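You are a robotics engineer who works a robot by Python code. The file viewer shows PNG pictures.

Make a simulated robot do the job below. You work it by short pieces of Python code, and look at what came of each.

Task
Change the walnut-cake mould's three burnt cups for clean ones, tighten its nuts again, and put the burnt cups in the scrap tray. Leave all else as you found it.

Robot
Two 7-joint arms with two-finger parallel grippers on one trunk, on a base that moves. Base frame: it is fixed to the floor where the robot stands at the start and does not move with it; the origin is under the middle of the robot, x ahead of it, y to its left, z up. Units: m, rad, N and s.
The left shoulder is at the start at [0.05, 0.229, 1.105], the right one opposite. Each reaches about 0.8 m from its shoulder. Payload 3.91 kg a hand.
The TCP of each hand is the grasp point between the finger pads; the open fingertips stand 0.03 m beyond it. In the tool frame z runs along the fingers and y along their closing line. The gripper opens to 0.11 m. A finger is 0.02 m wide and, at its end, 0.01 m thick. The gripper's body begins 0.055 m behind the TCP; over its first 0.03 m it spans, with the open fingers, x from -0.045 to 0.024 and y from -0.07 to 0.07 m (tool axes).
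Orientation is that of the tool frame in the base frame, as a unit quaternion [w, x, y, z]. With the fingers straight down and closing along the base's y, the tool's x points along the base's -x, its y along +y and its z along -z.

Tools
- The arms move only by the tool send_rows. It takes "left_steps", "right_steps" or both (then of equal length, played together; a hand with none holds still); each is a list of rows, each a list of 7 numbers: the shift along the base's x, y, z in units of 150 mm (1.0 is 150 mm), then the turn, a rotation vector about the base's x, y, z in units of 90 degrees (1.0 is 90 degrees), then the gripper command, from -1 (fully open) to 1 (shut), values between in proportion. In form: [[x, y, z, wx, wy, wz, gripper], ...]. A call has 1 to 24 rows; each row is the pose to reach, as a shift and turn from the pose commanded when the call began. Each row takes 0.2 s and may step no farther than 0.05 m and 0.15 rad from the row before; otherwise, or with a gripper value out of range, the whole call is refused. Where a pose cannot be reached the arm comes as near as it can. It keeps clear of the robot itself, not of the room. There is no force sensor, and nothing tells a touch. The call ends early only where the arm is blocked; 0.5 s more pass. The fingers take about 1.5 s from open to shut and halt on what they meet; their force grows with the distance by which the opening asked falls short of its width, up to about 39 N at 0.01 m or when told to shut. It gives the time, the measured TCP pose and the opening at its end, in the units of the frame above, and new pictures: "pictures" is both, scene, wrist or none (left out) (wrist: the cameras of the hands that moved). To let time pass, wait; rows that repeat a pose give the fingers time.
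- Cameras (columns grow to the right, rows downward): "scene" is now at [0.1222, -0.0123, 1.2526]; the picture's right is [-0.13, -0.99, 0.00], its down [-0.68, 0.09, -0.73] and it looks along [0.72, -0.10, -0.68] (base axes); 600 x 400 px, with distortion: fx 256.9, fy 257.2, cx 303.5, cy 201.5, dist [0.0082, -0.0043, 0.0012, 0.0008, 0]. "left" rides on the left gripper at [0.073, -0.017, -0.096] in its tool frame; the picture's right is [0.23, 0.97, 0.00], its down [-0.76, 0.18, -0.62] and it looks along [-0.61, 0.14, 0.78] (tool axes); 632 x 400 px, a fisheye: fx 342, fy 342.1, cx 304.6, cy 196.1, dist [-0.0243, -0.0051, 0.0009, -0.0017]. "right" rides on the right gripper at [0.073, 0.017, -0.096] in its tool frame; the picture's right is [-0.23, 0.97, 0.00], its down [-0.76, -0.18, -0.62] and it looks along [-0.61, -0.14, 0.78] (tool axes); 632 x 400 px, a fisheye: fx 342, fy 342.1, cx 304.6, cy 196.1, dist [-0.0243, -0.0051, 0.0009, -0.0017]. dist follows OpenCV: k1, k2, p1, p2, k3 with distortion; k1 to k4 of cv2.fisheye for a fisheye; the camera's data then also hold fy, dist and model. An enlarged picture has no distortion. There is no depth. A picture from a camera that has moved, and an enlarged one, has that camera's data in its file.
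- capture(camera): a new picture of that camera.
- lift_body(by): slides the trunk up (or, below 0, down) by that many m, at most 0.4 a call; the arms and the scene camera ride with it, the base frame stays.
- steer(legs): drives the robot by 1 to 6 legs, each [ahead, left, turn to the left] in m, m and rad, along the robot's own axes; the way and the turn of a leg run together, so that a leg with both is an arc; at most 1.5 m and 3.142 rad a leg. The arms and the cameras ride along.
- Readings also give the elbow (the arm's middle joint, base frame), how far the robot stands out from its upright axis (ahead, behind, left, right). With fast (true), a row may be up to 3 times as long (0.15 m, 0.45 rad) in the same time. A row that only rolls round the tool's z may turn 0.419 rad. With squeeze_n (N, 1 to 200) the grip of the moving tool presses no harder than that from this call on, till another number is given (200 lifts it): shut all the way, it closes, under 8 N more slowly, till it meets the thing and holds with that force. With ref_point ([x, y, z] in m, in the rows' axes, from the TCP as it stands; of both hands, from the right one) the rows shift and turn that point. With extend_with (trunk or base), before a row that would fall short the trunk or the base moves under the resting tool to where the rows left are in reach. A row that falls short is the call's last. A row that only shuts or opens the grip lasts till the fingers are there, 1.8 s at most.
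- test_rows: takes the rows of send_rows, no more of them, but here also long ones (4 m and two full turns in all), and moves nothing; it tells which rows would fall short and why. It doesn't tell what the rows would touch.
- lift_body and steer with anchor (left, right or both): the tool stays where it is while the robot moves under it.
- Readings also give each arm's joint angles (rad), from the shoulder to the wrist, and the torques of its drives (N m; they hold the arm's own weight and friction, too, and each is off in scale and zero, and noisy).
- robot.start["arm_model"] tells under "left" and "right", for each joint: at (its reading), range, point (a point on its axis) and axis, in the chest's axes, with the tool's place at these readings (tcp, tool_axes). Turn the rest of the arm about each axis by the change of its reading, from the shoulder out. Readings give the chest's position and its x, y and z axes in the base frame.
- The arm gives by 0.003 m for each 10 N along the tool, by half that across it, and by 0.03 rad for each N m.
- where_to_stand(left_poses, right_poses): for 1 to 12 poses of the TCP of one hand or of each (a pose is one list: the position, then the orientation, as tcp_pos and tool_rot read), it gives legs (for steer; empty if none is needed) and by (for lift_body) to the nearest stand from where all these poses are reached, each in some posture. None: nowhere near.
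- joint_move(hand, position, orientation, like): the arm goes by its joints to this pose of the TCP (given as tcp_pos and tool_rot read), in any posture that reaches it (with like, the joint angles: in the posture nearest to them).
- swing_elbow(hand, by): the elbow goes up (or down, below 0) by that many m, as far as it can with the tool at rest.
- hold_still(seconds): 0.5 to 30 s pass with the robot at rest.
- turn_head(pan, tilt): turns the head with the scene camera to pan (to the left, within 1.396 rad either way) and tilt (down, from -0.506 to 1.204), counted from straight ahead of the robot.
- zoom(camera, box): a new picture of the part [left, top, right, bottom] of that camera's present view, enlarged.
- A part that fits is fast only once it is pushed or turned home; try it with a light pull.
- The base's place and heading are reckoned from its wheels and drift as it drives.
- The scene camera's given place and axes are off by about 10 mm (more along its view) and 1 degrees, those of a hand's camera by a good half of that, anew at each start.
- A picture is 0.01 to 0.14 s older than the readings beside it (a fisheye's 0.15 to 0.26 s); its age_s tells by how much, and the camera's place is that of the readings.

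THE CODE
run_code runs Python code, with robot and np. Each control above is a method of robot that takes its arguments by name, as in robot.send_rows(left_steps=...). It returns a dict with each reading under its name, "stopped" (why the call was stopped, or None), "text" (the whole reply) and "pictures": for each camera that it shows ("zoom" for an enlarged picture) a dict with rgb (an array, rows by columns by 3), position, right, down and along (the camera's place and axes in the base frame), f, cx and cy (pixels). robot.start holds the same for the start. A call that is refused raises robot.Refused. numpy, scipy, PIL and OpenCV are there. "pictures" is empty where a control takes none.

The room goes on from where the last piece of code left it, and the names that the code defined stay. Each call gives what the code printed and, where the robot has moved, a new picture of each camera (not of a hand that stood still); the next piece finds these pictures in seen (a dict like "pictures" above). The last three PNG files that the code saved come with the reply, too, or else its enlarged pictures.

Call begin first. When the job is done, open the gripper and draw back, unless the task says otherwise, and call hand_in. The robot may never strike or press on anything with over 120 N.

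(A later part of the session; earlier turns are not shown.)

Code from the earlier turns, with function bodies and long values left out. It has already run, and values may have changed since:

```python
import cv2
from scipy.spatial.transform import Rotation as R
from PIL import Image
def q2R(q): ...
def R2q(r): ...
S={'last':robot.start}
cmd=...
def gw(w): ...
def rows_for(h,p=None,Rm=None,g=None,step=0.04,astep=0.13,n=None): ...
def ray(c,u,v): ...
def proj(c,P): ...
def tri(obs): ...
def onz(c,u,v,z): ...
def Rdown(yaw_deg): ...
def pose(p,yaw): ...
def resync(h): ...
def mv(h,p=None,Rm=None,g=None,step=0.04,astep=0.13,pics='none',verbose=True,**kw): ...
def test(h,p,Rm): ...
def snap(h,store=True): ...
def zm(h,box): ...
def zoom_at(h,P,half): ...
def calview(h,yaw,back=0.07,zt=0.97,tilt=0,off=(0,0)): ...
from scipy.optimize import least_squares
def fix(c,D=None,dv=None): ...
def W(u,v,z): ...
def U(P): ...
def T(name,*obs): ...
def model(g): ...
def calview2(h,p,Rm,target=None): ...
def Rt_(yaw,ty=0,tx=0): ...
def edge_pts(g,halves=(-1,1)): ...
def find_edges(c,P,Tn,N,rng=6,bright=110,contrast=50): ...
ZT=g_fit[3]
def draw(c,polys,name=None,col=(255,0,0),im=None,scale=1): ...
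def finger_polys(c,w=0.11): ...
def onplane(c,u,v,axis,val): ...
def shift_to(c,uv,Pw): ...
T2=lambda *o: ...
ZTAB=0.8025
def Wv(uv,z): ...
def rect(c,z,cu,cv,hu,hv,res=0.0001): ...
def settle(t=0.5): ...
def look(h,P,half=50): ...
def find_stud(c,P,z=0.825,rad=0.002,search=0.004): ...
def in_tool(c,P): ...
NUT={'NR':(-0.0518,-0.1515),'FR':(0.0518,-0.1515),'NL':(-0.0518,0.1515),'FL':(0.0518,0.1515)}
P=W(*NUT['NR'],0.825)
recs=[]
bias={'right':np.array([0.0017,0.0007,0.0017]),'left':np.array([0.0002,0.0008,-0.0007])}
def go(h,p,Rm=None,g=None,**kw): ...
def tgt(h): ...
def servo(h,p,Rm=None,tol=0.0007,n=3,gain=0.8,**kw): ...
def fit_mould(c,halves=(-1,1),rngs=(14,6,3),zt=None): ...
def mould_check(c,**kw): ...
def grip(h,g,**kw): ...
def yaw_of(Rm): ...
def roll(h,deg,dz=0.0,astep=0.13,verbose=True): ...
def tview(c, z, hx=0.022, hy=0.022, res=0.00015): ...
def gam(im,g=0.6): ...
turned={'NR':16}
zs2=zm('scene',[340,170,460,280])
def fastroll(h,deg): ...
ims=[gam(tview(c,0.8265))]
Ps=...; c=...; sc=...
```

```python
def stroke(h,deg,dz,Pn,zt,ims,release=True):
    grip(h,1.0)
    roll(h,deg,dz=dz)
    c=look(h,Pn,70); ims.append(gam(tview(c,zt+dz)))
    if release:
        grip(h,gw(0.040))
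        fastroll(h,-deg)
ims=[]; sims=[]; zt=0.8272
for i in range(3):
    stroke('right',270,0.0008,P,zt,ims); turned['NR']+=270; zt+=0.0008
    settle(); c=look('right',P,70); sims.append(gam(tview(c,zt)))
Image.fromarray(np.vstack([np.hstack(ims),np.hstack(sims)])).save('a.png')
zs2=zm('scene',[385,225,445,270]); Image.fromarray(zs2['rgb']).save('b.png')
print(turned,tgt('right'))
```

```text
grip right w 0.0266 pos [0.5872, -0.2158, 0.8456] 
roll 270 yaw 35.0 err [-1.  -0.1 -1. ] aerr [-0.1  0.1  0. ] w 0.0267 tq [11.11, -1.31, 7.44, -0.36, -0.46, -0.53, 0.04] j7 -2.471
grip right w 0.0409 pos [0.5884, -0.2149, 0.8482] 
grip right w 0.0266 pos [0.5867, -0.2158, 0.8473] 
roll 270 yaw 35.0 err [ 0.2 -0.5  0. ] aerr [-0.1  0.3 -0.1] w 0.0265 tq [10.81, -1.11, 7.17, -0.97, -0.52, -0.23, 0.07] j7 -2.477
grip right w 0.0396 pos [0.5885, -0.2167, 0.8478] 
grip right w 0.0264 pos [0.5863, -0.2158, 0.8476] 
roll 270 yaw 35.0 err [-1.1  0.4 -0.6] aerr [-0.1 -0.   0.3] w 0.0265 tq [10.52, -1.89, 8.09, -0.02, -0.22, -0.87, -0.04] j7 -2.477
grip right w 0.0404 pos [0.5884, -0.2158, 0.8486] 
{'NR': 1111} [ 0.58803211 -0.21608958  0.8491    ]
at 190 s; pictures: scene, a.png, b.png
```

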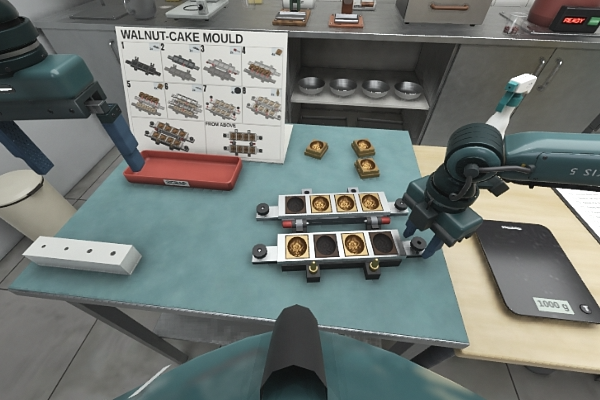

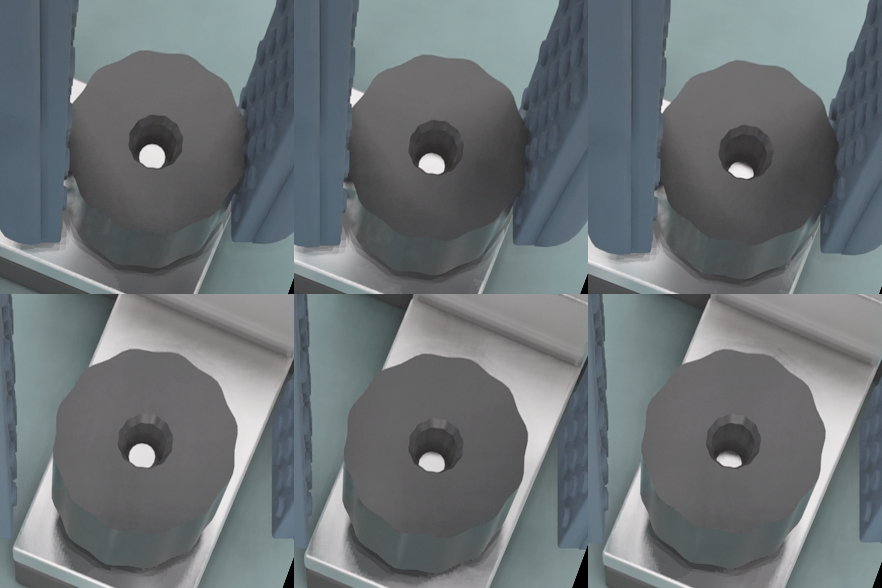

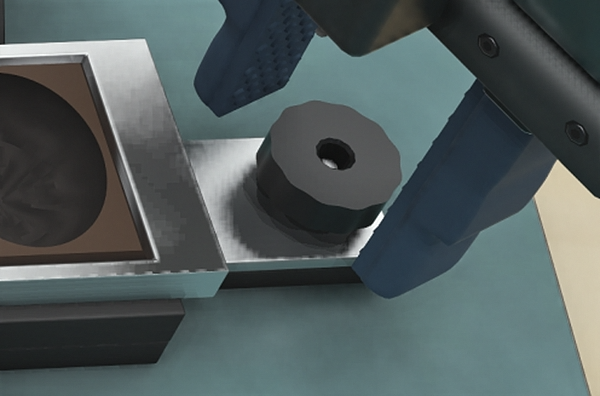

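```python
def patch_shift(a,b,box,rng=20):
    y0,y1,x0,x1=box
    A=a.astype(np.float32).mean(2); B=b.astype(np.float32).mean(2)
    t=A[y0:y1,x0:x1]; Y0=max(0,y0-rng); X0=max(0,x0-rng)
    m=cv2.matchTemplate(B[Y0:y1+rng,X0:x1+rng],t,cv2.TM_CCOEFF_NORMED)
    i,j=np.unravel_index(np.argmax(m),m.shape); return int(i+Y0-y0),int(j+X0-x0),round(float(m.max()),2)
def pulltest(h,Pn,zt,d=0.002):
    settle(0.5); c0=snap(h,False); u,v=proj(fix(c0),Pn)[0]; box=[u-70,v-70,u+70,v+70]
    a=fix(zm(h,box)); p=cmd[h]['p'].copy(); t0=S['last'][h+'_joint torques']
    mv(h,p+[0,0,d],verbose=False); settle(0.5); t1=S['last'][h+'_joint torques']
    b=fix(zm(h,box))
    mv(h,p,verbose=False)
    print('  pull: dz read',round((b['tcp'][2]-a['tcp'][2])*1000,1),'dtq',np.round(np.array(t1)-t0,1))
    return a,b
grip('right',1.0); roll('right',270,dz=0.0008); turned['NR']+=270; zt+=0.0008
a,b=pulltest('right',P,zt)
Image.fromarray(np.hstack([gam(a['rgb']),gam(b['rgb'])])).save('a.png')
```

```text
grip right w 0.0264 pos [0.5878, -0.2171, 0.8483] 
roll 270 yaw 35.0 err [-1.1 -0.1 -0.6] aerr [-0.   0.1  0.2] w 0.0265 tq [10.61, -1.43, 7.11, -1.02, -0.53, -0.14, 0.01] j7 -2.48
  pull: dz read 0.0 dtq [ 1.  -0.5  1.4  0.4  0.3 -0.3 -0.1]
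at 202 s; pictures: scene, right, a.png
```

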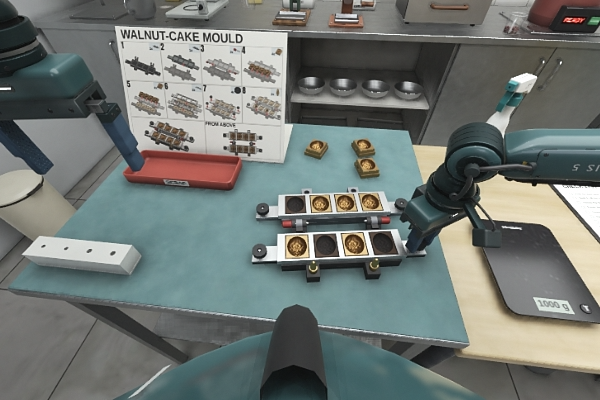

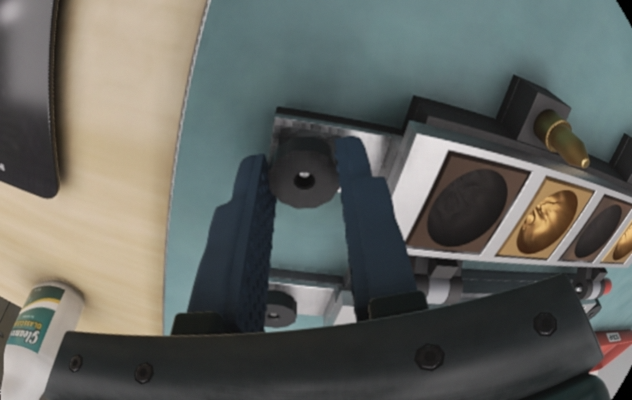

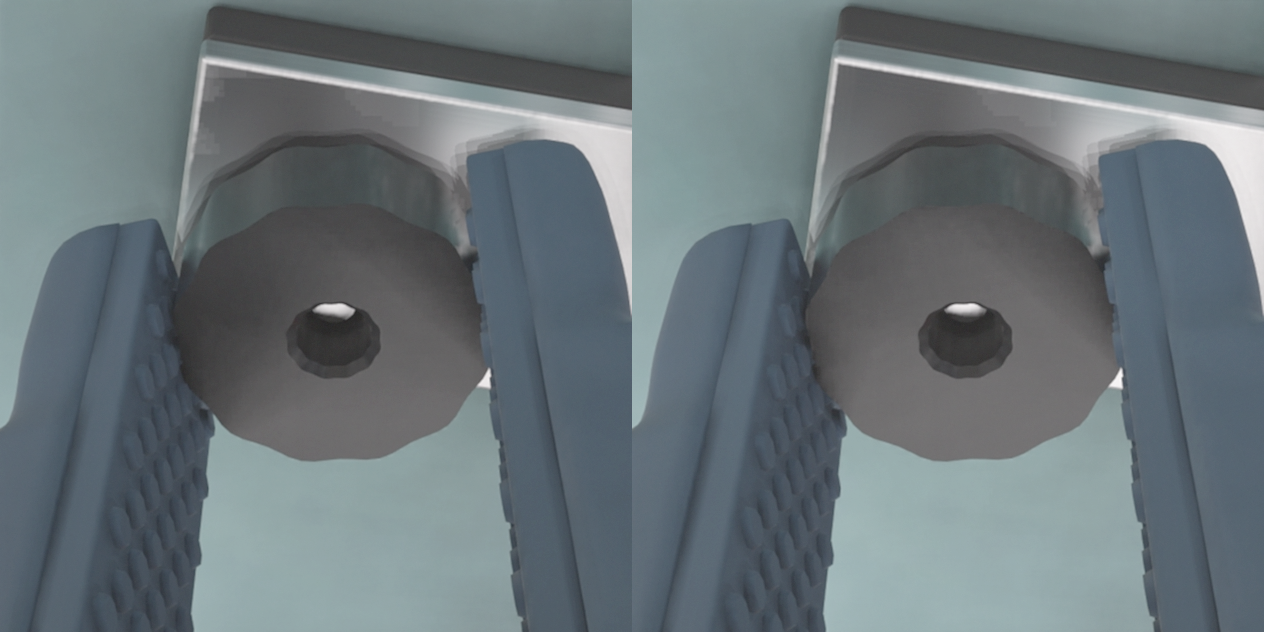

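```python
def freed(a,b,box=(5,120,150,420)):
    s1=patch_shift(a['rgb'],b['rgb'],box,40); s2=patch_shift(a['rgb'],b['rgb'],(300,480,250,420),40)
    print('  tab shift',s1,'nut shift',s2); return abs(s1[0]-s2[0])>=4
freed(a,b)
for i in range(3):
    grip('right',gw(0.040)); fastroll('right',-270)
    grip('right',1.0); roll('right',270,dz=0.0008); turned['NR']+=270; zt+=0.0008
    a,b=pulltest('right',P,zt)
    if freed(a,b): print('FREE'); break
print(turned)
Image.fromarray(np.hstack([gam(a['rgb']),gam(b['rgb'])])).save('a.png')
zs2=zm('scene',[385,225,445,270]); Image.fromarray(zs2['rgb']).save('b.png')
```

```text
tab shift (0, 0, 0.99) nut shift (0, 0, 0.97)
grip right w 0.0404 pos [0.5877, -0.2148, 0.8505] 
grip right w 0.0264 pos [0.5887, -0.2166, 0.8483] 
roll 270 yaw 35.0 err [ 0.2 -0.2 -0.9] aerr [ 0.1 -0.1  0.3] w 0.0264 tq [9.85, -1.34, 6.46, 0.11, -0.04, 0.0, 0.1] j7 -2.478
  pull: dz read 2.9 dtq [ 0.1  0.4 -0.2 -0.4 -0.  -0.  -0.1]
  tab shift (-5, 21, 0.89) nut shift (0, 0, 0.95)
FREE
{'NR': 1651}
at 217 s; pictures: scene, a.png, b.png
```

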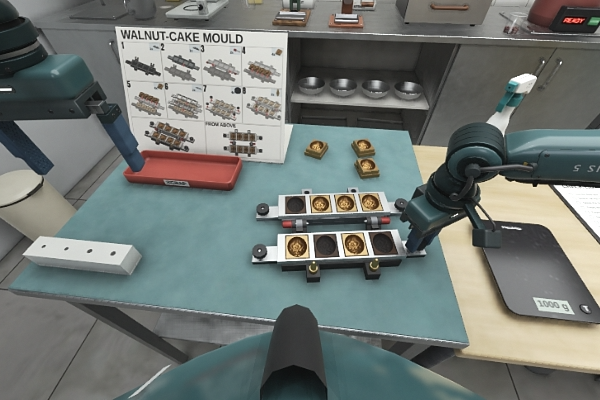

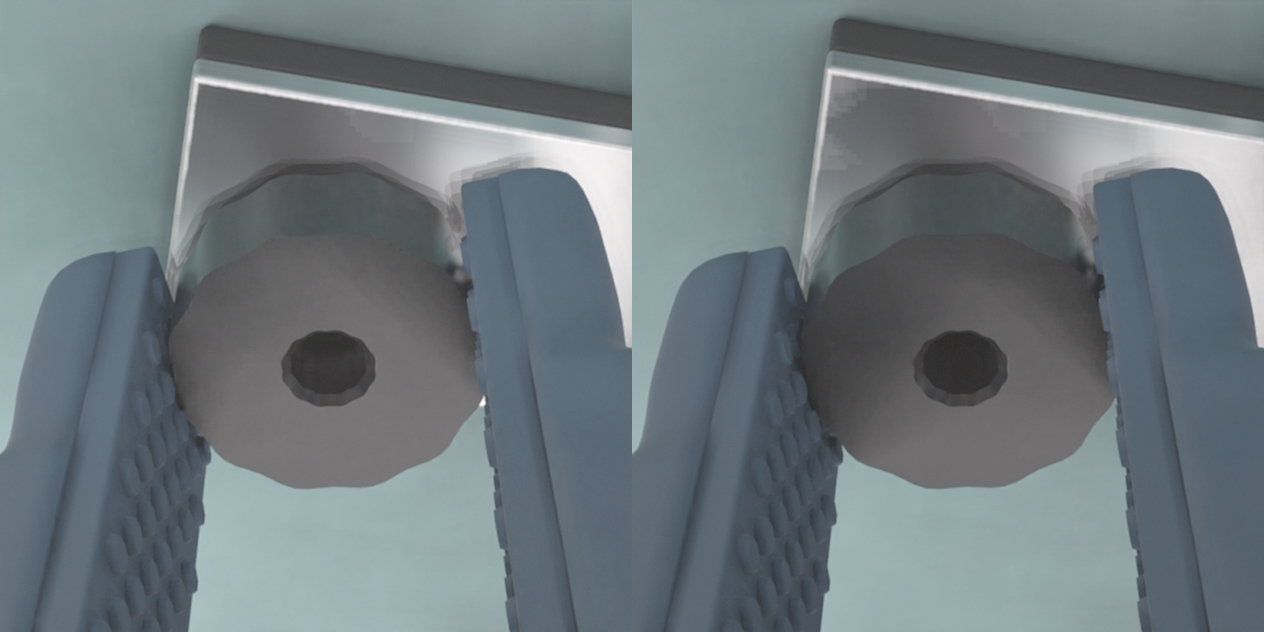

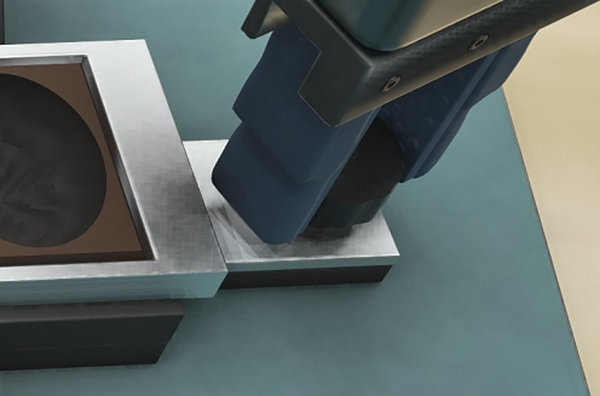

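```python
nutinfo={'NR':dict(ztcp=tgt('right')[2])}
p=cmd['right']['p'].copy()
mv('right',p+[0,0,0.004],step=0.002); settle(); a=look('right',P,70)
print(S['last']['right_joint torques'])
mv('right',p+[0,0,0.012],step=0.003)
mv('right',p+[0,0,0.05],step=0.01); settle(); b=look('right',P+[0,0,0.02],90)
Image.fromarray(np.hstack([gam(a['rgb']),gam(b['rgb'])])).save('a.png')
# scene camera: pose from the mould
def scene_cam(c=None):
    c=dict(robot.capture(camera='scene')['pictures']['scene']) if c is None else c
    return c
def adj(c,x):
    o=dict(c); Rv=R.from_rotvec(x[3:]); o['position']=np.array(c['position'])+x[:3]
    for k in('right','down','along'): o[k]=Rv.apply(np.array(c[k],float))
    return o
zs=zm('scene',[240,175,440,300]); Image.fromarray(zs['rgb']).save('b.png')
```

```text
right t 217.6 pos [0.5886, -0.2171, 0.8531] err mm [-0.9 -1.7 -2.6] aerr deg [ 0.1 -0.1  0.2] w 0.0264 j7 -2.478
[10.53, -0.79, 6.61, 0.13, -0.01, 0.11, 0.08]
right t 219.0 pos [0.5883, -0.2162, 0.8613] err mm [-1.2 -0.8 -2.4] aerr deg [ 0.  -0.1  0.2] w 0.0264 j7 -2.484
right t 220.3 pos [0.5875, -0.2163, 0.8995] err mm [-2.  -0.9 -2.2] aerr deg [ 0.1 -0.1  0.2] w 0.0264 j7 -2.498
at 221 s; pictures: scene, right, a.png, b.png
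```

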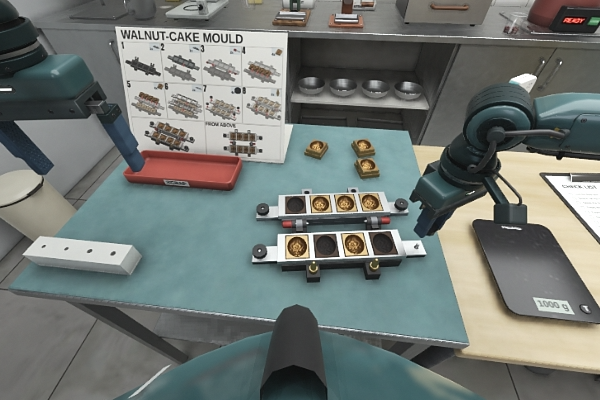

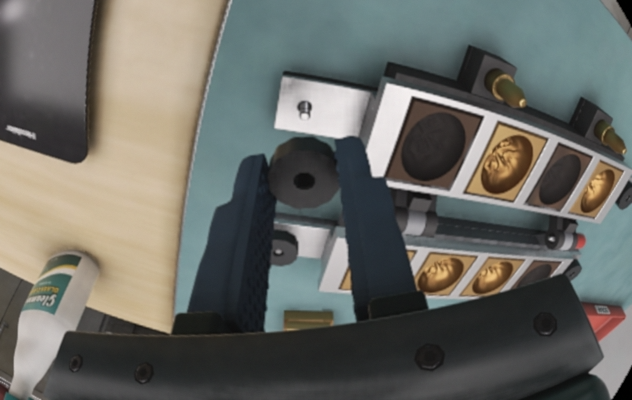

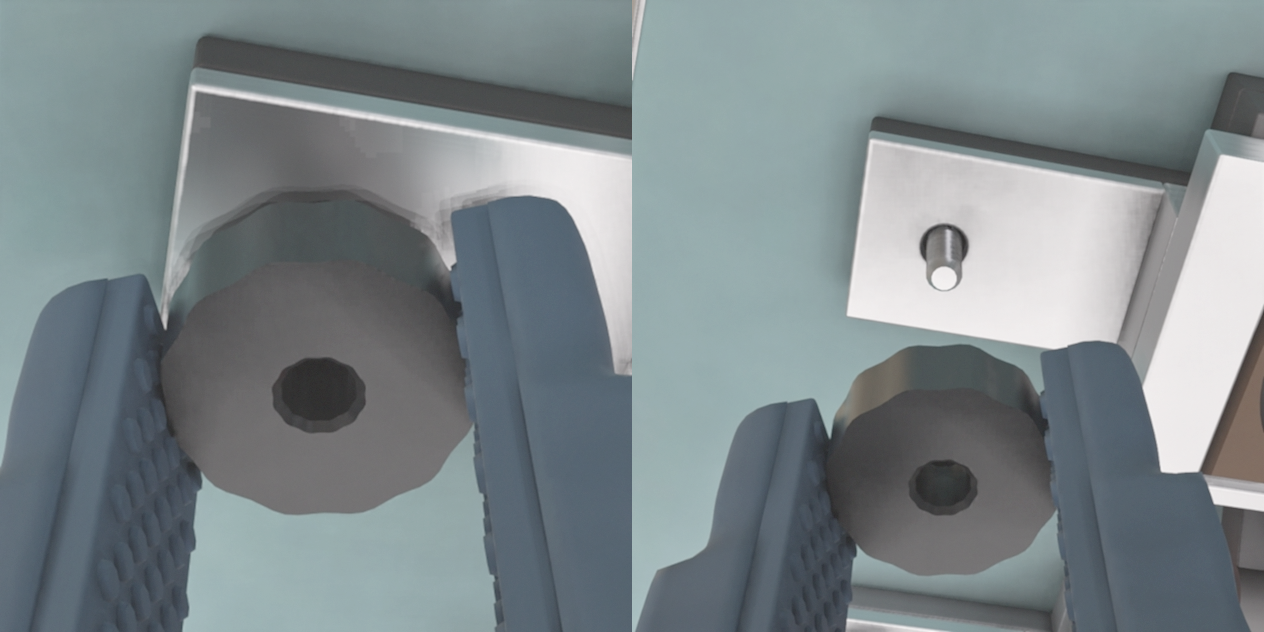

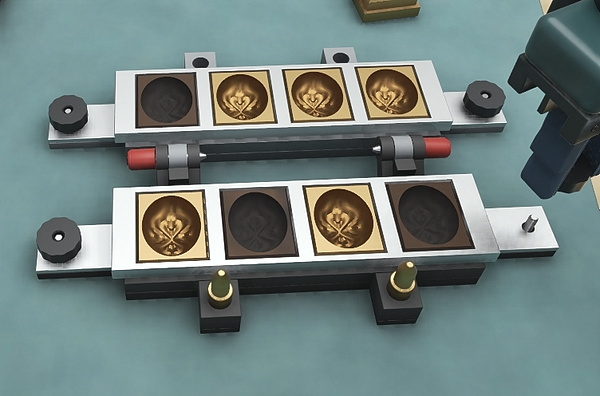

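```python
cor={'NnL':(111,270),'NnR':(499,259),'NfR':(472,174),'NfL':(113,188),'FnL':(114,134),'FnR':(450,121),'FfR':(431,60),'FfL':(116,71)}
def corner(n): return W((-0.0519 if n[0]=='N' else 0.0519)+(-0.029 if n[1]=='n' else 0.029),0.117 if n[2]=='L' else -0.117,ZT)
def res(x): return np.r_[np.concatenate([proj(adj(zs,x),corner(n))[0]-uv for n,uv in cor.items()]),x[:3]/0.012,x[3:]/0.02]
s=least_squares(res,np.zeros(6),x_scale=0.001); xs_=s.x; print(np.round(xs_,4),np.round(s.fun[:16],1))
def topmap(name='a.png'):
    sc=adj(scene_cam(),xs_)
    im,us,vs=rect(sc,ZTAB,0.08,0.15,0.34,0.5,0.001); im=np.ascontiguousarray(im)
    for u in np.arange(-0.2,0.41,0.1):
        y=int(round((us[0]-u)/0.001)); cv2.line(im,(0,y),(im.shape[1],y),(255,255,0),1); cv2.putText(im,'%.1f'%u,(2,y-2),0,0.4,(255,255,0))
    for v in np.arange(-0.3,0.61,0.1):
        x=int(round((vs[0]-v)/0.001)); cv2.line(im,(x,0),(x,im.shape[0]),(255,255,0),1); cv2.putText(im,'%.1f'%v,(x+2,12),0,0.4,(255,255,0))
    Image.fromarray(im).save(name)
topmap()
```

```text
[ 0.0072 -0.0022  0.0138 -0.0061  0.0027 -0.0089] [-0.2  0.8 -0.6 -3.6 -0.9  2.2 -0.3  1.1  0.1 -1.1  2.3  0.6  0.3  0.7
 -0.5 -0.6]
at 221 s; pictures: a.png
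```

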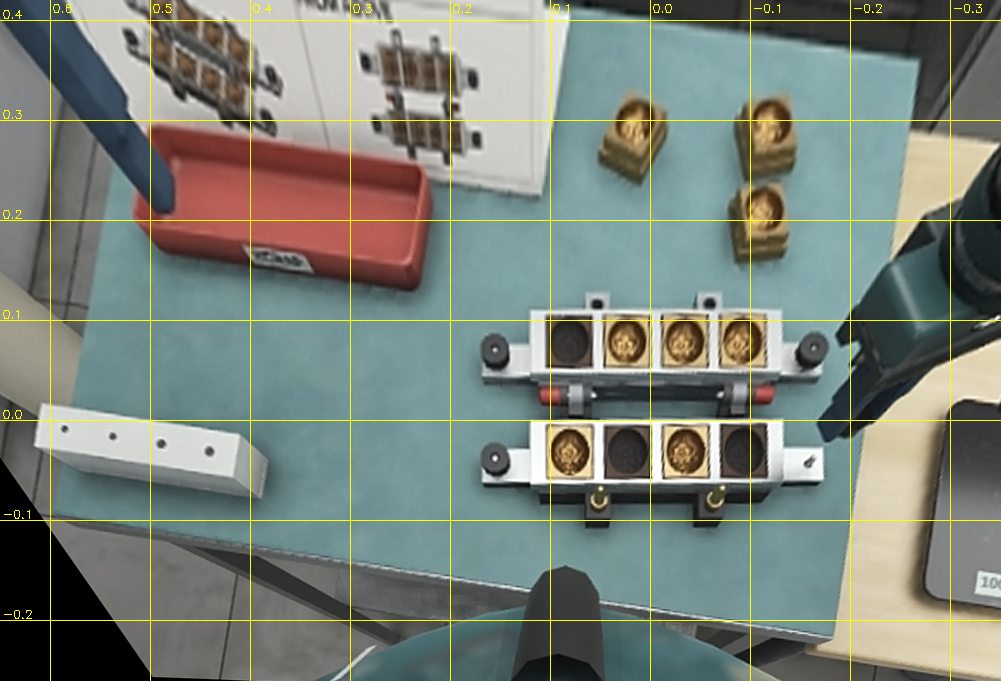

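```python
SPOT={'NR':(-0.135,-0.135),'FR':(0.135,-0.185),'NL':(-0.085,0.215),'FL':(-0.075,0.285)}
Pd=W(*SPOT['NR'],0.90)
go('right',Pd,Rt_(12))
servo('right',[Pd[0],Pd[1],0.842],step=0.015)
c=look('right',[Pd[0],Pd[1],0.815],70); ims=[gam(c['rgb'])]
print(S['last']['right_joint torques'])
for z in(0.838,0.8365,0.835):
    go('right',[Pd[0],Pd[1],z],step=0.002); print(S['last']['right_joint torques'])
c=look('right',[Pd[0],Pd[1],0.815],70); ims.append(gam(c['rgb']))
Image.fromarray(np.hstack(ims)).save('a.png')
sc=adj(scene_cam(),xs_); u,v=proj(sc,[Pd[0],Pd[1],0.815])[0]
Image.fromarray(zm('scene',[u-45,v-30,u+45,v+30])['rgb']).save('b.png')
```

```text
right t 221.9 pos [0.503, -0.217, 0.9001] err mm [-1.4  0.1 -0.9] aerr deg [-0.1 -0.4  0.2] w 0.0263 j7 -1.862
servo right err [ 1.1 -0.4  1.1] bias [1.6 0.  2.3] w 0.0263
[8.84, -0.68, 6.06, 1.2, 0.1, 0.16, 0.07]
right t 225.2 pos [0.5039, -0.2179, 0.8387] err mm [-0.7 -0.2 -1.6] aerr deg [-0.1 -0.2  0.3] w 0.0263 j7 -1.827
[8.19, -1.54, 5.74, 1.07, -0.02, 0.02, 0.16]
right t 225.7 pos [0.5039, -0.2165, 0.8375] err mm [-0.7  1.2 -1.3] aerr deg [-0.1 -0.2  0.3] w 0.0263 j7 -1.824
[8.02, -1.36, 5.59, 0.81, -0.01, 0.07, 0.12]
right t 226.2 pos [0.5023, -0.2187, 0.8362] err mm [-2.3 -1.  -1.1] aerr deg [-0.1 -0.2  0.3] w 0.0263 j7 -1.827
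[8.02, -1.08, 5.51, 0.64, -0.03, 0.08, 0.14]
at 226 s; pictures: scene, right, a.png, b.png
```

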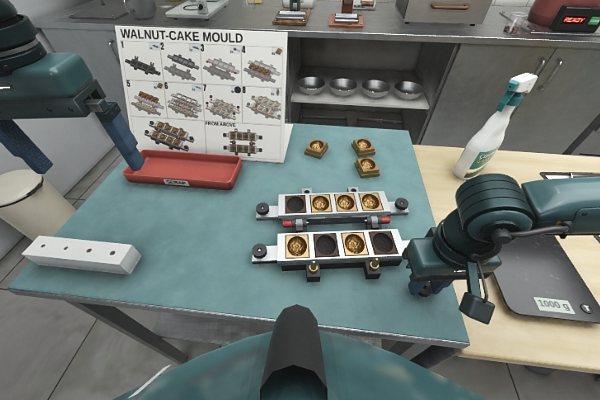

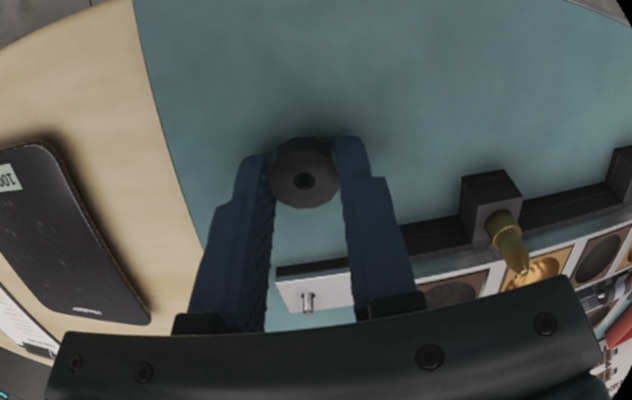

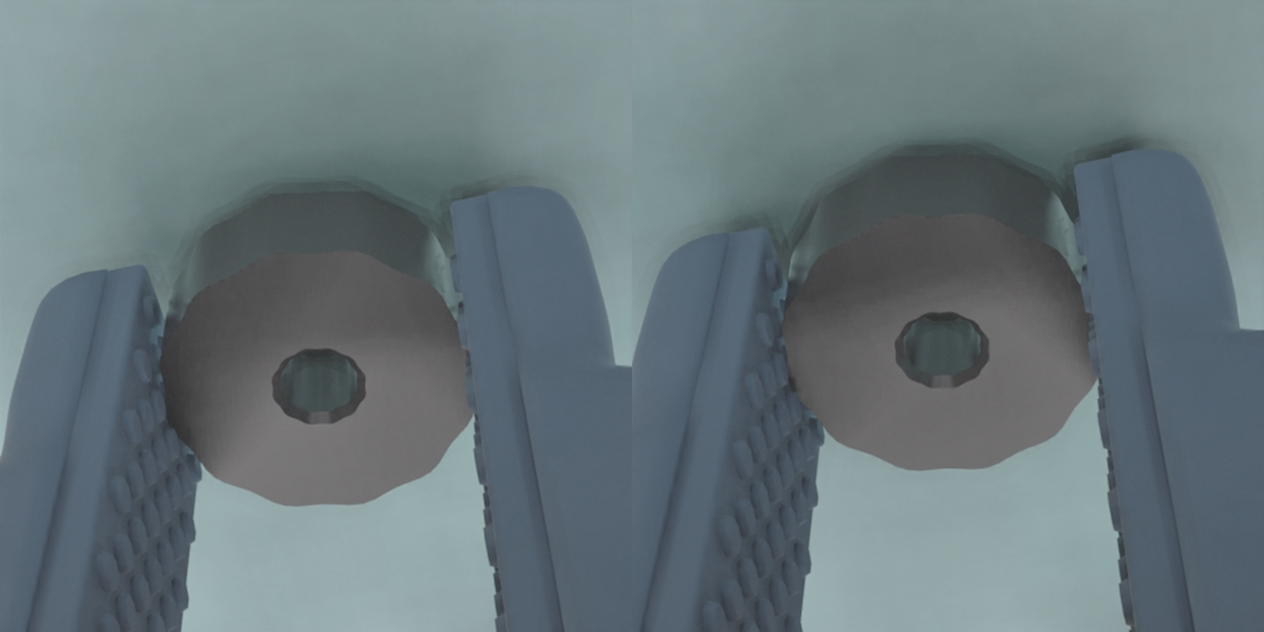

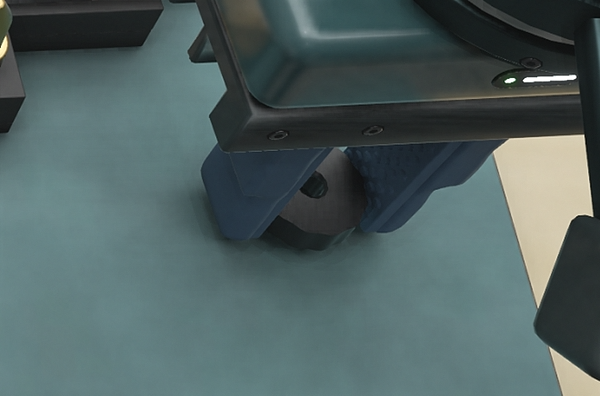

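```python
def tq(h,n=4):
    a=[]
    for i in range(n):
        S['last']=robot.send_rows(**{h+'_steps':[[0,0,0,0,0,0,float(cmd[h]['g'])]]}); a.append(S['last'][h+'_joint torques'])
    return np.round(np.mean(a,0),2)
print(tq('right'))
for z in(0.834,0.833,0.832):
    go('right',[Pd[0],Pd[1],z],step=0.002); print(tq('right'))
```

```text
[ 8.52 -1.03  5.66  0.99  0.04  0.12  0.08]
right t 227.8 pos [0.5028, -0.218, 0.8366] err mm [-1.8 -0.3  0.3] aerr deg [-0.1 -0.2  0.3] w 0.0263 j7 -1.827
[ 8.42 -0.88  5.72  1.04  0.04  0.1   0.07]
right t 229.4 pos [0.5027, -0.2171, 0.8341] err mm [-1.9  0.6 -1.2] aerr deg [-0.1 -0.2  0.3] w 0.0263 j7 -1.824
[ 8.57 -0.57  5.75  1.15  0.04  0.11  0.06]
right t 231.1 pos [0.5041, -0.2182, 0.8332] err mm [-0.5 -0.5 -1.1] aerr deg [-0.1 -0.2  0.3] w 0.0263 j7 -1.826
[ 7.68 -0.53  4.85  1.49  0.25  0.12  0.07]
at 232 s; pictures: scene, right
```

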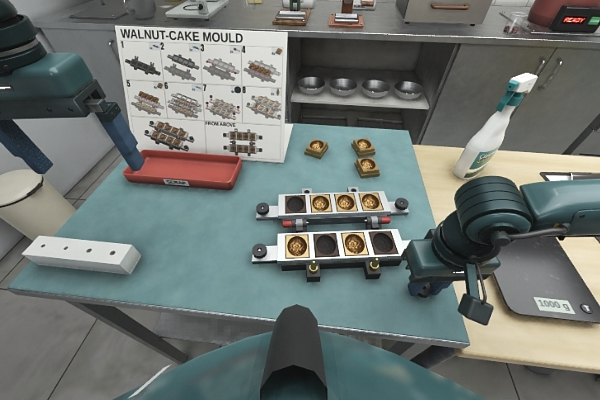

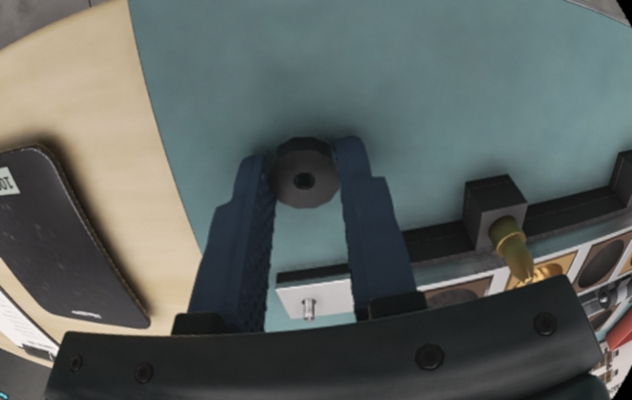

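```python
go('right',[Pd[0],Pd[1],0.833],step=0.002)
grip('right',gw(0.040))
bias['right']=np.array([0.0016,0.0004,0.0017])
go('right',[Pd[0],Pd[1],0.90],step=0.02)
def centre_on_stud(h,name,yaw,zs=(0.872,0.8458),zstud=0.825):
    P=W(*NUT[name],zstud); off=np.zeros(2)
    go(h,[P[0],P[1],0.90],Rt_(yaw),g=gw(0.040))
    for z in zs:
        go(h,[P[0]+off[0],P[1]+off[1],z],step=0.01); settle()
        c=look(h,P,60); Ps,sc,im=find_stud(c,P,z=zstud,search=0.005); d=(Ps-c['tcp'])[:2]
        print('  stud-tcp',np.round(d*1000,2),'tool',np.round(in_tool(c,Ps)*1000,1),'stud-P',np.round((Ps-P)*1000,1),round(sc,1))
        assert sc>3 and np.linalg.norm(d)<0.005
        off+=d*0.8
    if np.linalg.norm(d)>0.0008: go(h,[P[0]+off[0],P[1]+off[1],zs[-1]])
    return P,c
go('right',W(0,-0.15,0.91),Rt_(-110))
P,c=centre_on_stud('right','FR',-225)
print(S['last']['right_joint angles'],S['last']['right_elbow'])
Image.fromarray(gam(c['rgb'])).save('a.png')
```

```text
right t 232.6 pos [0.5039, -0.2182, 0.8332] err mm [-0.7 -0.5 -2.1] aerr deg [-0.1 -0.2  0.3] w 0.0263 j7 -1.826
grip right w 0.0404 pos [0.5038, -0.2183, 0.8331] 
right t 234.8 pos [0.5033, -0.2198, 0.9007] err mm [-1.3 -2.4 -1. ] aerr deg [-0.1 -0.2  0.3] w 0.0404 j7 -1.873
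right t 238.5 pos [0.6397, -0.2045, 0.911] err mm [-0.  -0.7 -0.7] aerr deg [-0.1  0.1 -0.1] w 0.0404 j7 -0.086
right t 242.1 pos [0.6893, -0.1954, 0.9018] err mm [-1.4 -1.   0.1] aerr deg [ 0.   0.1 -0.3] w 0.0404 j7 1.789
right t 243.0 pos [0.6895, -0.1945, 0.8736] err mm [-1.2 -0.1 -0.1] aerr deg [ 0.   0.1 -0.2] w 0.0404 j7 1.798
  stud-tcp [ 0.47 -0.26] tool [ 0.6 -0.2 48.8] stud-P [ 0.7  0.1 -0. ] 10.2
right t 244.5 pos [0.6898, -0.1949, 0.8462] err mm [-1.3 -0.3 -1.3] aerr deg [ 0.   0.1 -0. ] w 0.0404 j7 1.803
  stud-tcp [-0.52 -0.79] tool [ 0.2  0.9 21.5] stud-P [ 0.2 -0.9 -0. ] 9.5
right t 245.3 pos [0.6898, -0.1949, 0.8466] err mm [-0.8  0.3 -0.9] aerr deg [ 0.   0.1 -0.2] w 0.0404 j7 1.805
[1.838, 0.717, -2.126, 1.655, -1.388, 1.185, 1.805] [0.5309, -0.421, 1.144]
at 245 s; pictures: scene, right, a.png
```

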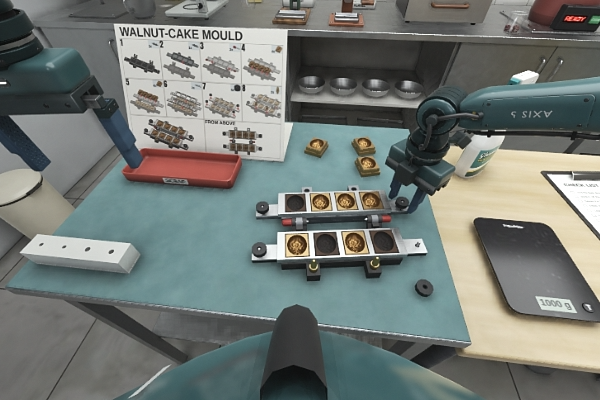

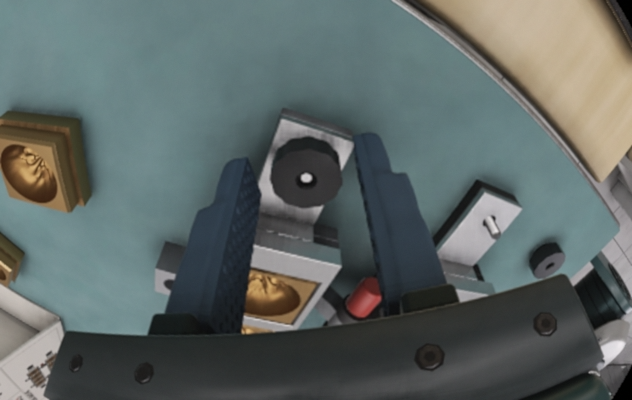

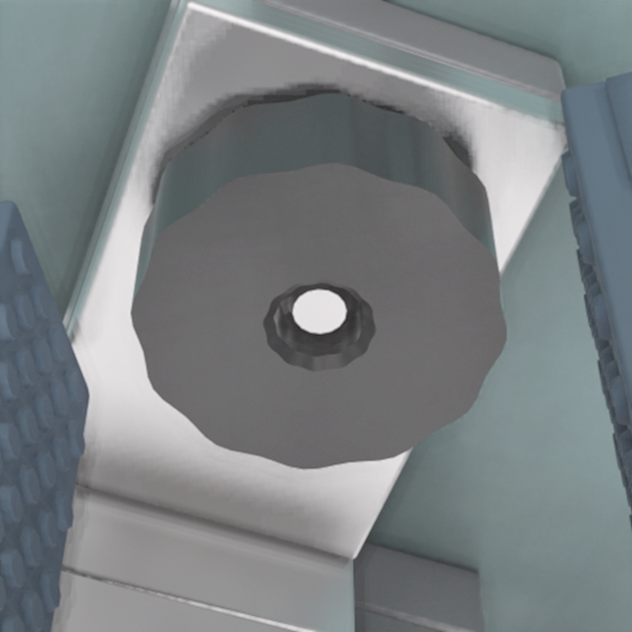

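```python
ref={'FR':c,'NR':recs[3][1]}
def unscrew(h,name,P,n_blind=4,deg=270,nmax=8):
    turned[name]=turned.get(name,0); ims=[]
    for i in range(nmax):
        grip(h,1.0)
        if i==0:
            for k in range(2): roll(h,3)
            roll(h,deg-6,dz=0.00075)
        else: roll(h,deg,dz=0.00075)
        turned[name]+=deg
        c=look(h,P,70); ims.append(gam(tview(c,0.8265+turned[name]/360*0.001)))
        if i>=n_blind:
            a,b=pulltest(h,P,0)
            s1=patch_shift(a['rgb'],b['rgb'],(2,130,120,460),15); s2=patch_shift(a['rgb'],b['rgb'],(300,480,250,420),15); print('  shifts',s1,s2)
            dq=np.linalg.norm(np.array(s1[:2])-s2[:2])
            if dq>=4: print('FREE',turned[name]); break
        grip(h,gw(0.040)); fastroll(h,-deg)
    Image.fromarray(np.hstack(ims[-6:])).save('a.png')
    Image.fromarray(np.hstack([gam(a['rgb']),gam(b['rgb'])])).save('b.png')
fastroll('right',-27)
unscrew('right','FR',P)
```

```text
grip right w 0.027 pos [0.689, -0.1958, 0.8466] 
roll 3 yaw 111.0 err [-0.  -0.2  0.8] aerr [ 0.1 -0.1 -0.2] w 0.027 tq [12.5, -0.65, 7.16, -0.75, -0.1, 0.23, -0.09] j7 2.222
roll 3 yaw 114.0 err [ 0.1 -0.2  0.8] aerr [ 0.2  0.  -0.2] w 0.027 tq [12.55, -0.7, 6.74, -1.05, -0.06, 0.24, -0.08] j7 2.169
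roll 264 yaw 18.0 err [-1.  0.  0.] aerr [0.2 0.3 0.1] w 0.0269 tq [12.8, -0.44, 7.21, -1.21, -0.52, -0.14, 0.01] j7 -2.421
grip right w 0.0404 pos [0.6881, -0.195, 0.8461] 
grip right w 0.0268 pos [0.6907, -0.1951, 0.8477] 
roll 270 yaw 18.0 err [-1.2  0.6  0.6] aerr [0.1 0.2 0.1] w 0.0267 tq [12.72, 0.42, 6.54, -1.07, -0.56, 0.26, 0.04] j7 -2.421
grip right w 0.0397 pos [0.6897, -0.1955, 0.8479] 
grip right w 0.0266 pos [0.6898, -0.1963, 0.8475] 
roll 270 yaw 18.0 err [0.9 0.3 0.4] aerr [0.2 0.  0.2] w 0.0266 tq [13.15, 0.61, 6.98, -1.29, -0.74, 0.31, 0.08] j7 -2.423
grip right w 0.0408 pos [0.6907, -0.1959, 0.8482] 
grip right w 0.0266 pos [0.6885, -0.195, 0.8483] 
roll 270 yaw 18.0 err [-0.6  1.9  0.6] aerr [0.3 0.3 0.4] w 0.0267 tq [12.99, 1.4, 6.73, -1.39, -0.66, 0.33, 0.04] j7 -2.429
grip right w 0.0405 pos [0.6897, -0.1973, 0.849] 
grip right w 0.0265 pos [0.6899, -0.1957, 0.8497] 
roll 270 yaw 18.0 err [0.3 0.2 0.7] aerr [0.3 0.2 0.3] w 0.0262 tq [12.31, 0.25, 6.5, -2.01, -0.95, -0.04, -0.03] j7 -2.428
  pull: dz read 0.0 dtq [ 1.4 -0.7  1.2  0.2  0.3 -0.  -0. ]
  shifts (0, 0, 1.0) (0, 0, 1.0)
grip right w 0.0403 pos [0.6895, -0.1969, 0.8501] 
grip right w 0.0267 pos [0.6897, -0.1937, 0.8494] 
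roll 270 yaw 18.0 err [ 0.8  1.7 -0.6] aerr [0.2 0.1 0.2] w 0.0266 tq [12.8, 0.02, 7.19, -0.25, -0.01, 0.08, 0.02] j7 -2.426
  pull: dz read 4.0 dtq [-0.  -0.2  0.   0.2 -0.   0.  -0.1]
  shifts (-2, -15, 0.71) (0, 0, 0.84)
FREE 1620
at 326 s; pictures: scene, right, a.png, b.png
```

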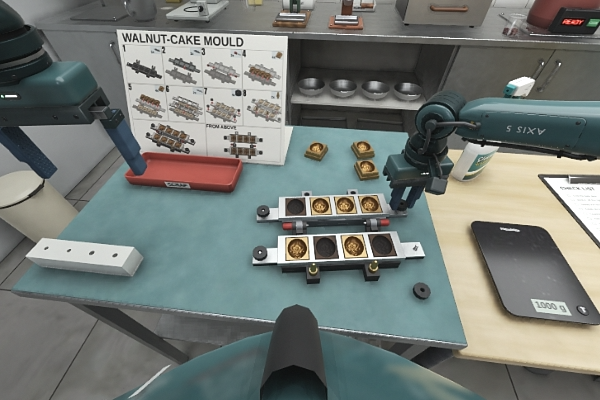

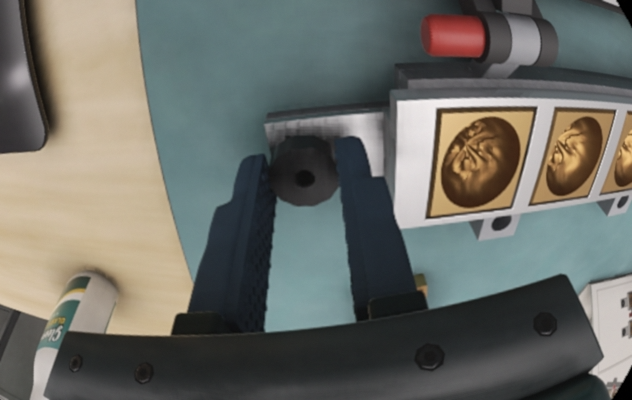

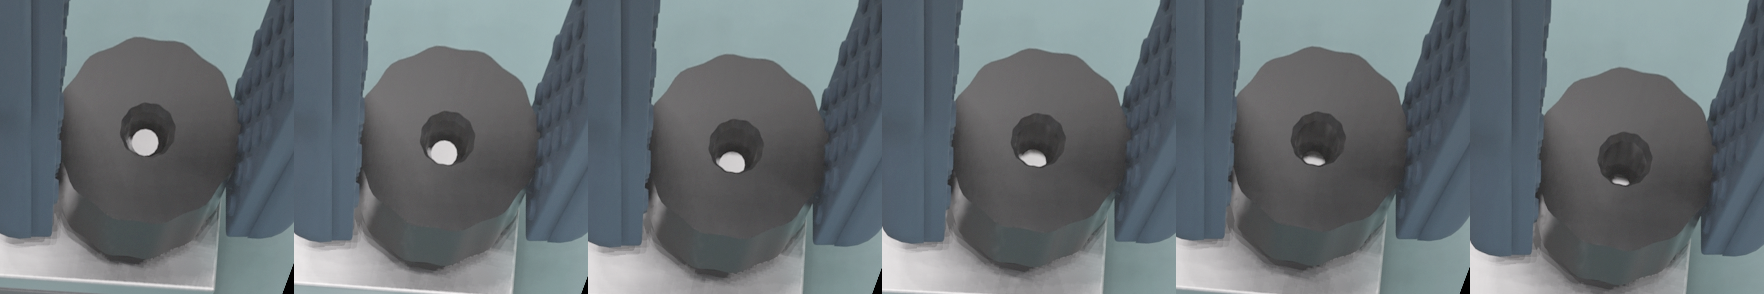

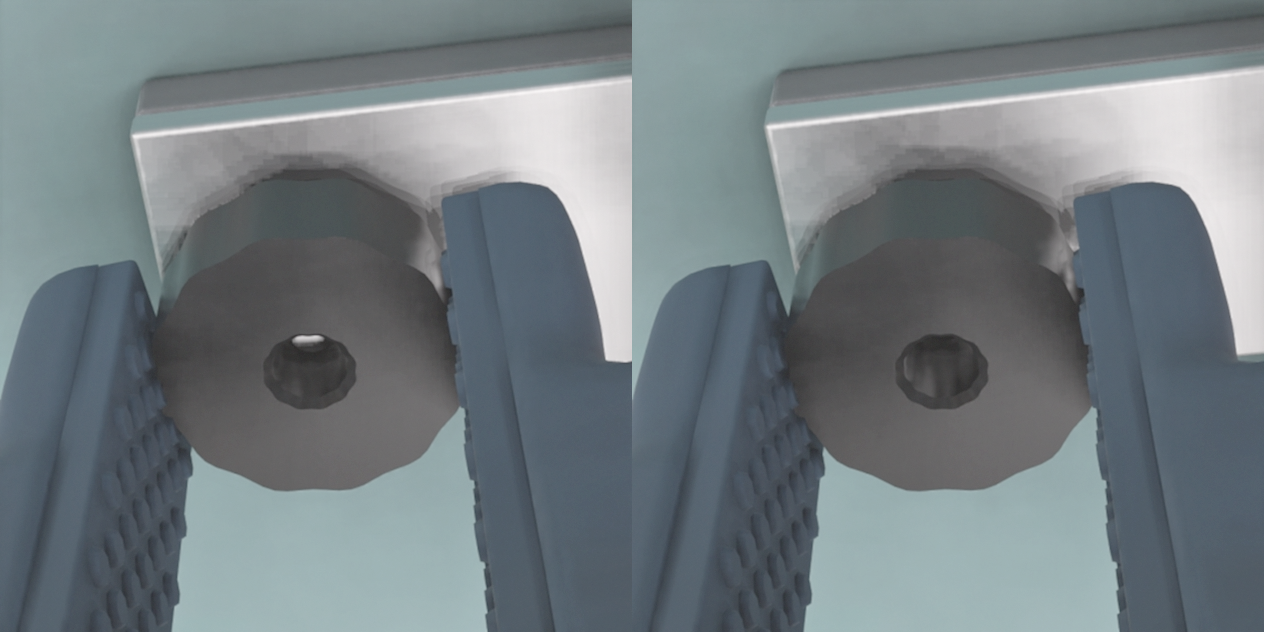

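```python
AM=robot.start['arm_model']
def fkJ(h,q=None,r=None):
    r=S['last'] if r is None else r
    m=AM[h]; q=np.array(r[h+'_joint angles'] if q is None else q)
    Rr=R.identity(); t=np.zeros(3); ax=[]; pt=[]
    for i in range(7):
        a=np.array(m['axis'][i]); a=a/np.linalg.norm(a); p=np.array(m['point'][i])
        ax.append(Rr.apply(a)); pt.append(Rr.apply(p)+t)
        Ri=R.from_rotvec(a*(q[i]-m['at'][i])); t=Rr.apply(p-Ri.apply(p))+t; Rr=Rr*Ri
    tcp=Rr.apply(m['tcp'])+t
    C=np.array(r['chest axes']).T
    J=np.array([np.r_[C@np.cross(a,tcp-p),C@a] for a,p in zip(ax,pt)]).T
    return C@tcp+np.array(r['chest position']),J
TQS=np.array([0.35,0.35,0.3,0.25,0.06,0.06,0.05])
def force(h,dt):
    # force on the tool from outside, taken to act at the finger tips
    _,J=fkJ(h); rv=cmd[h]['R'].apply([0,0,0.028]); Jt=J[:3]+np.cross(J[3:].T,rv).T
    A=-Jt.T/TQS[:,None]; return np.linalg.lstsq(A,np.array(dt)/TQS,rcond=None)[0]
def touchdown(h,xy,z0,zmin,thr=2.5,dz=0.001,n=3):
    go(h,[xy[0],xy[1],z0+0.002],step=0.012,verbose=False); go(h,[xy[0],xy[1],z0],step=0.002,verbose=False); t0=tq(h,5); z=z0; log=[]
    while z-dz>=zmin-1e-9:
        z-=dz; go(h,[xy[0],xy[1],z],verbose=False); F=force(h,tq(h,n)-t0); log.append((round(z*1000,1),np.round(F,1).tolist()))
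        if F[2]>thr: break
    print('touchdown',log); return z,F
print(fkJ('right')[0],S['last']['right_tcp_pos'])
def lift_nut(h):
    p=cmd[h]['p'].copy(); mv(h,p+[0,0,0.012],step=0.003); mv(h,p+[0,0,0.05],step=0.012)
def put_nut(h,name,yaw=12):
    Pd=W(*SPOT[name],0.90); go(h,Pd,Rt_(yaw))
    z,F=touchdown(h,Pd[:2],0.838,0.8315)
    go(h,[Pd[0],Pd[1],z+0.0007],verbose=False); grip(h,gw(0.040)); go(h,Pd,step=0.02)
lift_nut('right'); put_nut('right','FR')
```

```text
[ 0.68888953 -0.19502962  0.85094384] [0.6899, -0.1947, 0.8511]
right t 327.0 pos [0.6898, -0.1968, 0.8634] err mm [-0.8 -1.6 -0.6] aerr deg [ 0.2  0.4 -0.1] w 0.0266 j7 -2.429
right t 328.2 pos [0.6892, -0.1959, 0.9] err mm [-1.4 -0.7 -2. ] aerr deg [ 0.2  0.4 -0.1] w 0.0266 j7 -2.431
right t 329.3 pos [0.7766, -0.2112, 0.9019] err mm [-2.5 -1.5  0.2] aerr deg [-0.1 -0.1  0.2] w 0.0266 j7 -2.615
touchdown [(837.0, [0.0, -0.2, 0.4]), (836.0, [0.1, -0.2, 0.2]), (835.0, [0.1, -0.1, 0.4]), (834.0, [-0.1, -0.0, 0.7]), (833.0, [0.1, -0.2, 2.4]), (832.0, [1.9, 0.1, 3.2])]
grip right w 0.0402 pos [0.7774, -0.2102, 0.8344] 
right t 343.9 pos [0.7767, -0.2104, 0.9002] err mm [-2.4 -0.7 -1.5] aerr deg [-0.1 -0.2  0.1] w 0.0402 j7 -2.615
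at 344 s; pictures: scene, right
```

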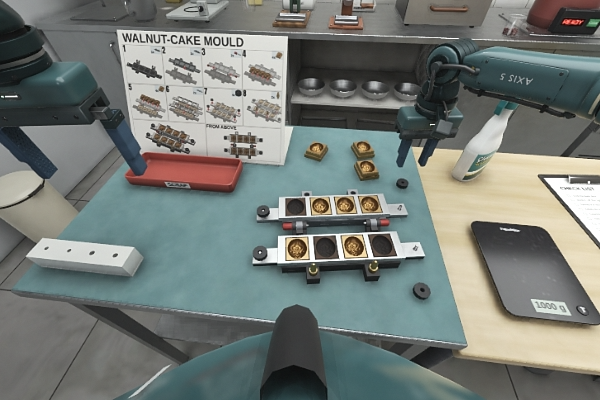

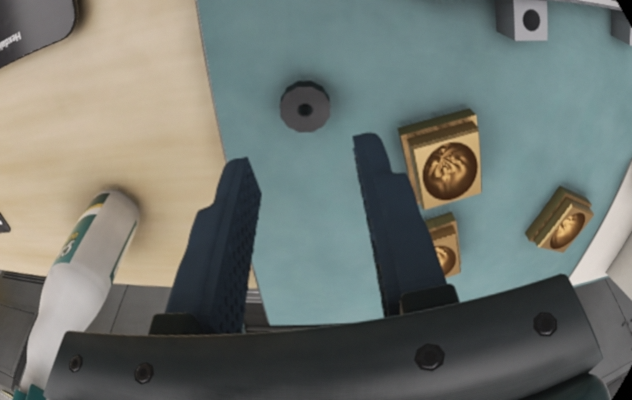

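```python
go('right',[0.62,-0.26,1.0],Rt_(12))
go('right',[0.55,-0.33,1.02],Rt_(12))
go('left',W(-0.052,0.17,0.96),Rt_(-20),g=gw(0.04))
P,c=centre_on_stud('left','NL',-22); ref['NL']=c
print(S['last']['left_joint angles'],S['last']['left_elbow'])
Image.fromarray(gam(c['rgb'])).save('a.png')
```

```text
right t 345.4 pos [0.6201, -0.2599, 1.0002] err mm [-1.5 -0.3 -1.5] aerr deg [ 0.1 -0.6  0.2] w 0.0402 j7 -2.302
right t 346.4 pos [0.55, -0.3303, 1.0213] err mm [-1.6 -0.7 -0.4] aerr deg [ 0.1 -0.2  0.2] w 0.0402 j7 -2.361
left t 348.1 pos [0.5186, 0.0971, 0.9596] err mm [-1.9 -1.5  0.3] aerr deg [-0.   0.   0.3] w 0.0402 j7 -2.224
left t 348.9 pos [0.524, 0.0811, 0.901] err mm [-0.6  0.5  1.7] aerr deg [ 0.3  0.2 -0.1] w 0.0402 j7 -2.222
left t 349.8 pos [0.5227, 0.08, 0.8734] err mm [-1.9 -0.6  2.1] aerr deg [ 0.1  0.1 -0.1] w 0.0402 j7 -2.211
  stud-tcp [ 0.4  -0.44] tool [-0.6 -0.3 48.5] stud-P [-1.6 -0.3 -0. ] 9.2
left t 351.3 pos [0.5237, 0.0802, 0.8465] err mm [-1.2 -0.1  1.4] aerr deg [ 0.2  0.2 -0.1] w 0.0402 j7 -2.21
  stud-tcp [0.02 0.87] tool [ 0.3  0.8 21.7] stud-P [-0.7  1.1 -0. ] 8.5
left t 352.1 pos [0.5236, 0.0801, 0.8468] err mm [-1.3 -0.8  1.7] aerr deg [ 0.1  0.1 -0.1] w 0.0402 j7 -2.21
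[1.593, 0.511, -1.826, 1.995, -1.655, 1.344, -2.21] [0.4329, 0.3577, 1.1075]
at 352 s; pictures: scene, right, left, a.png
```

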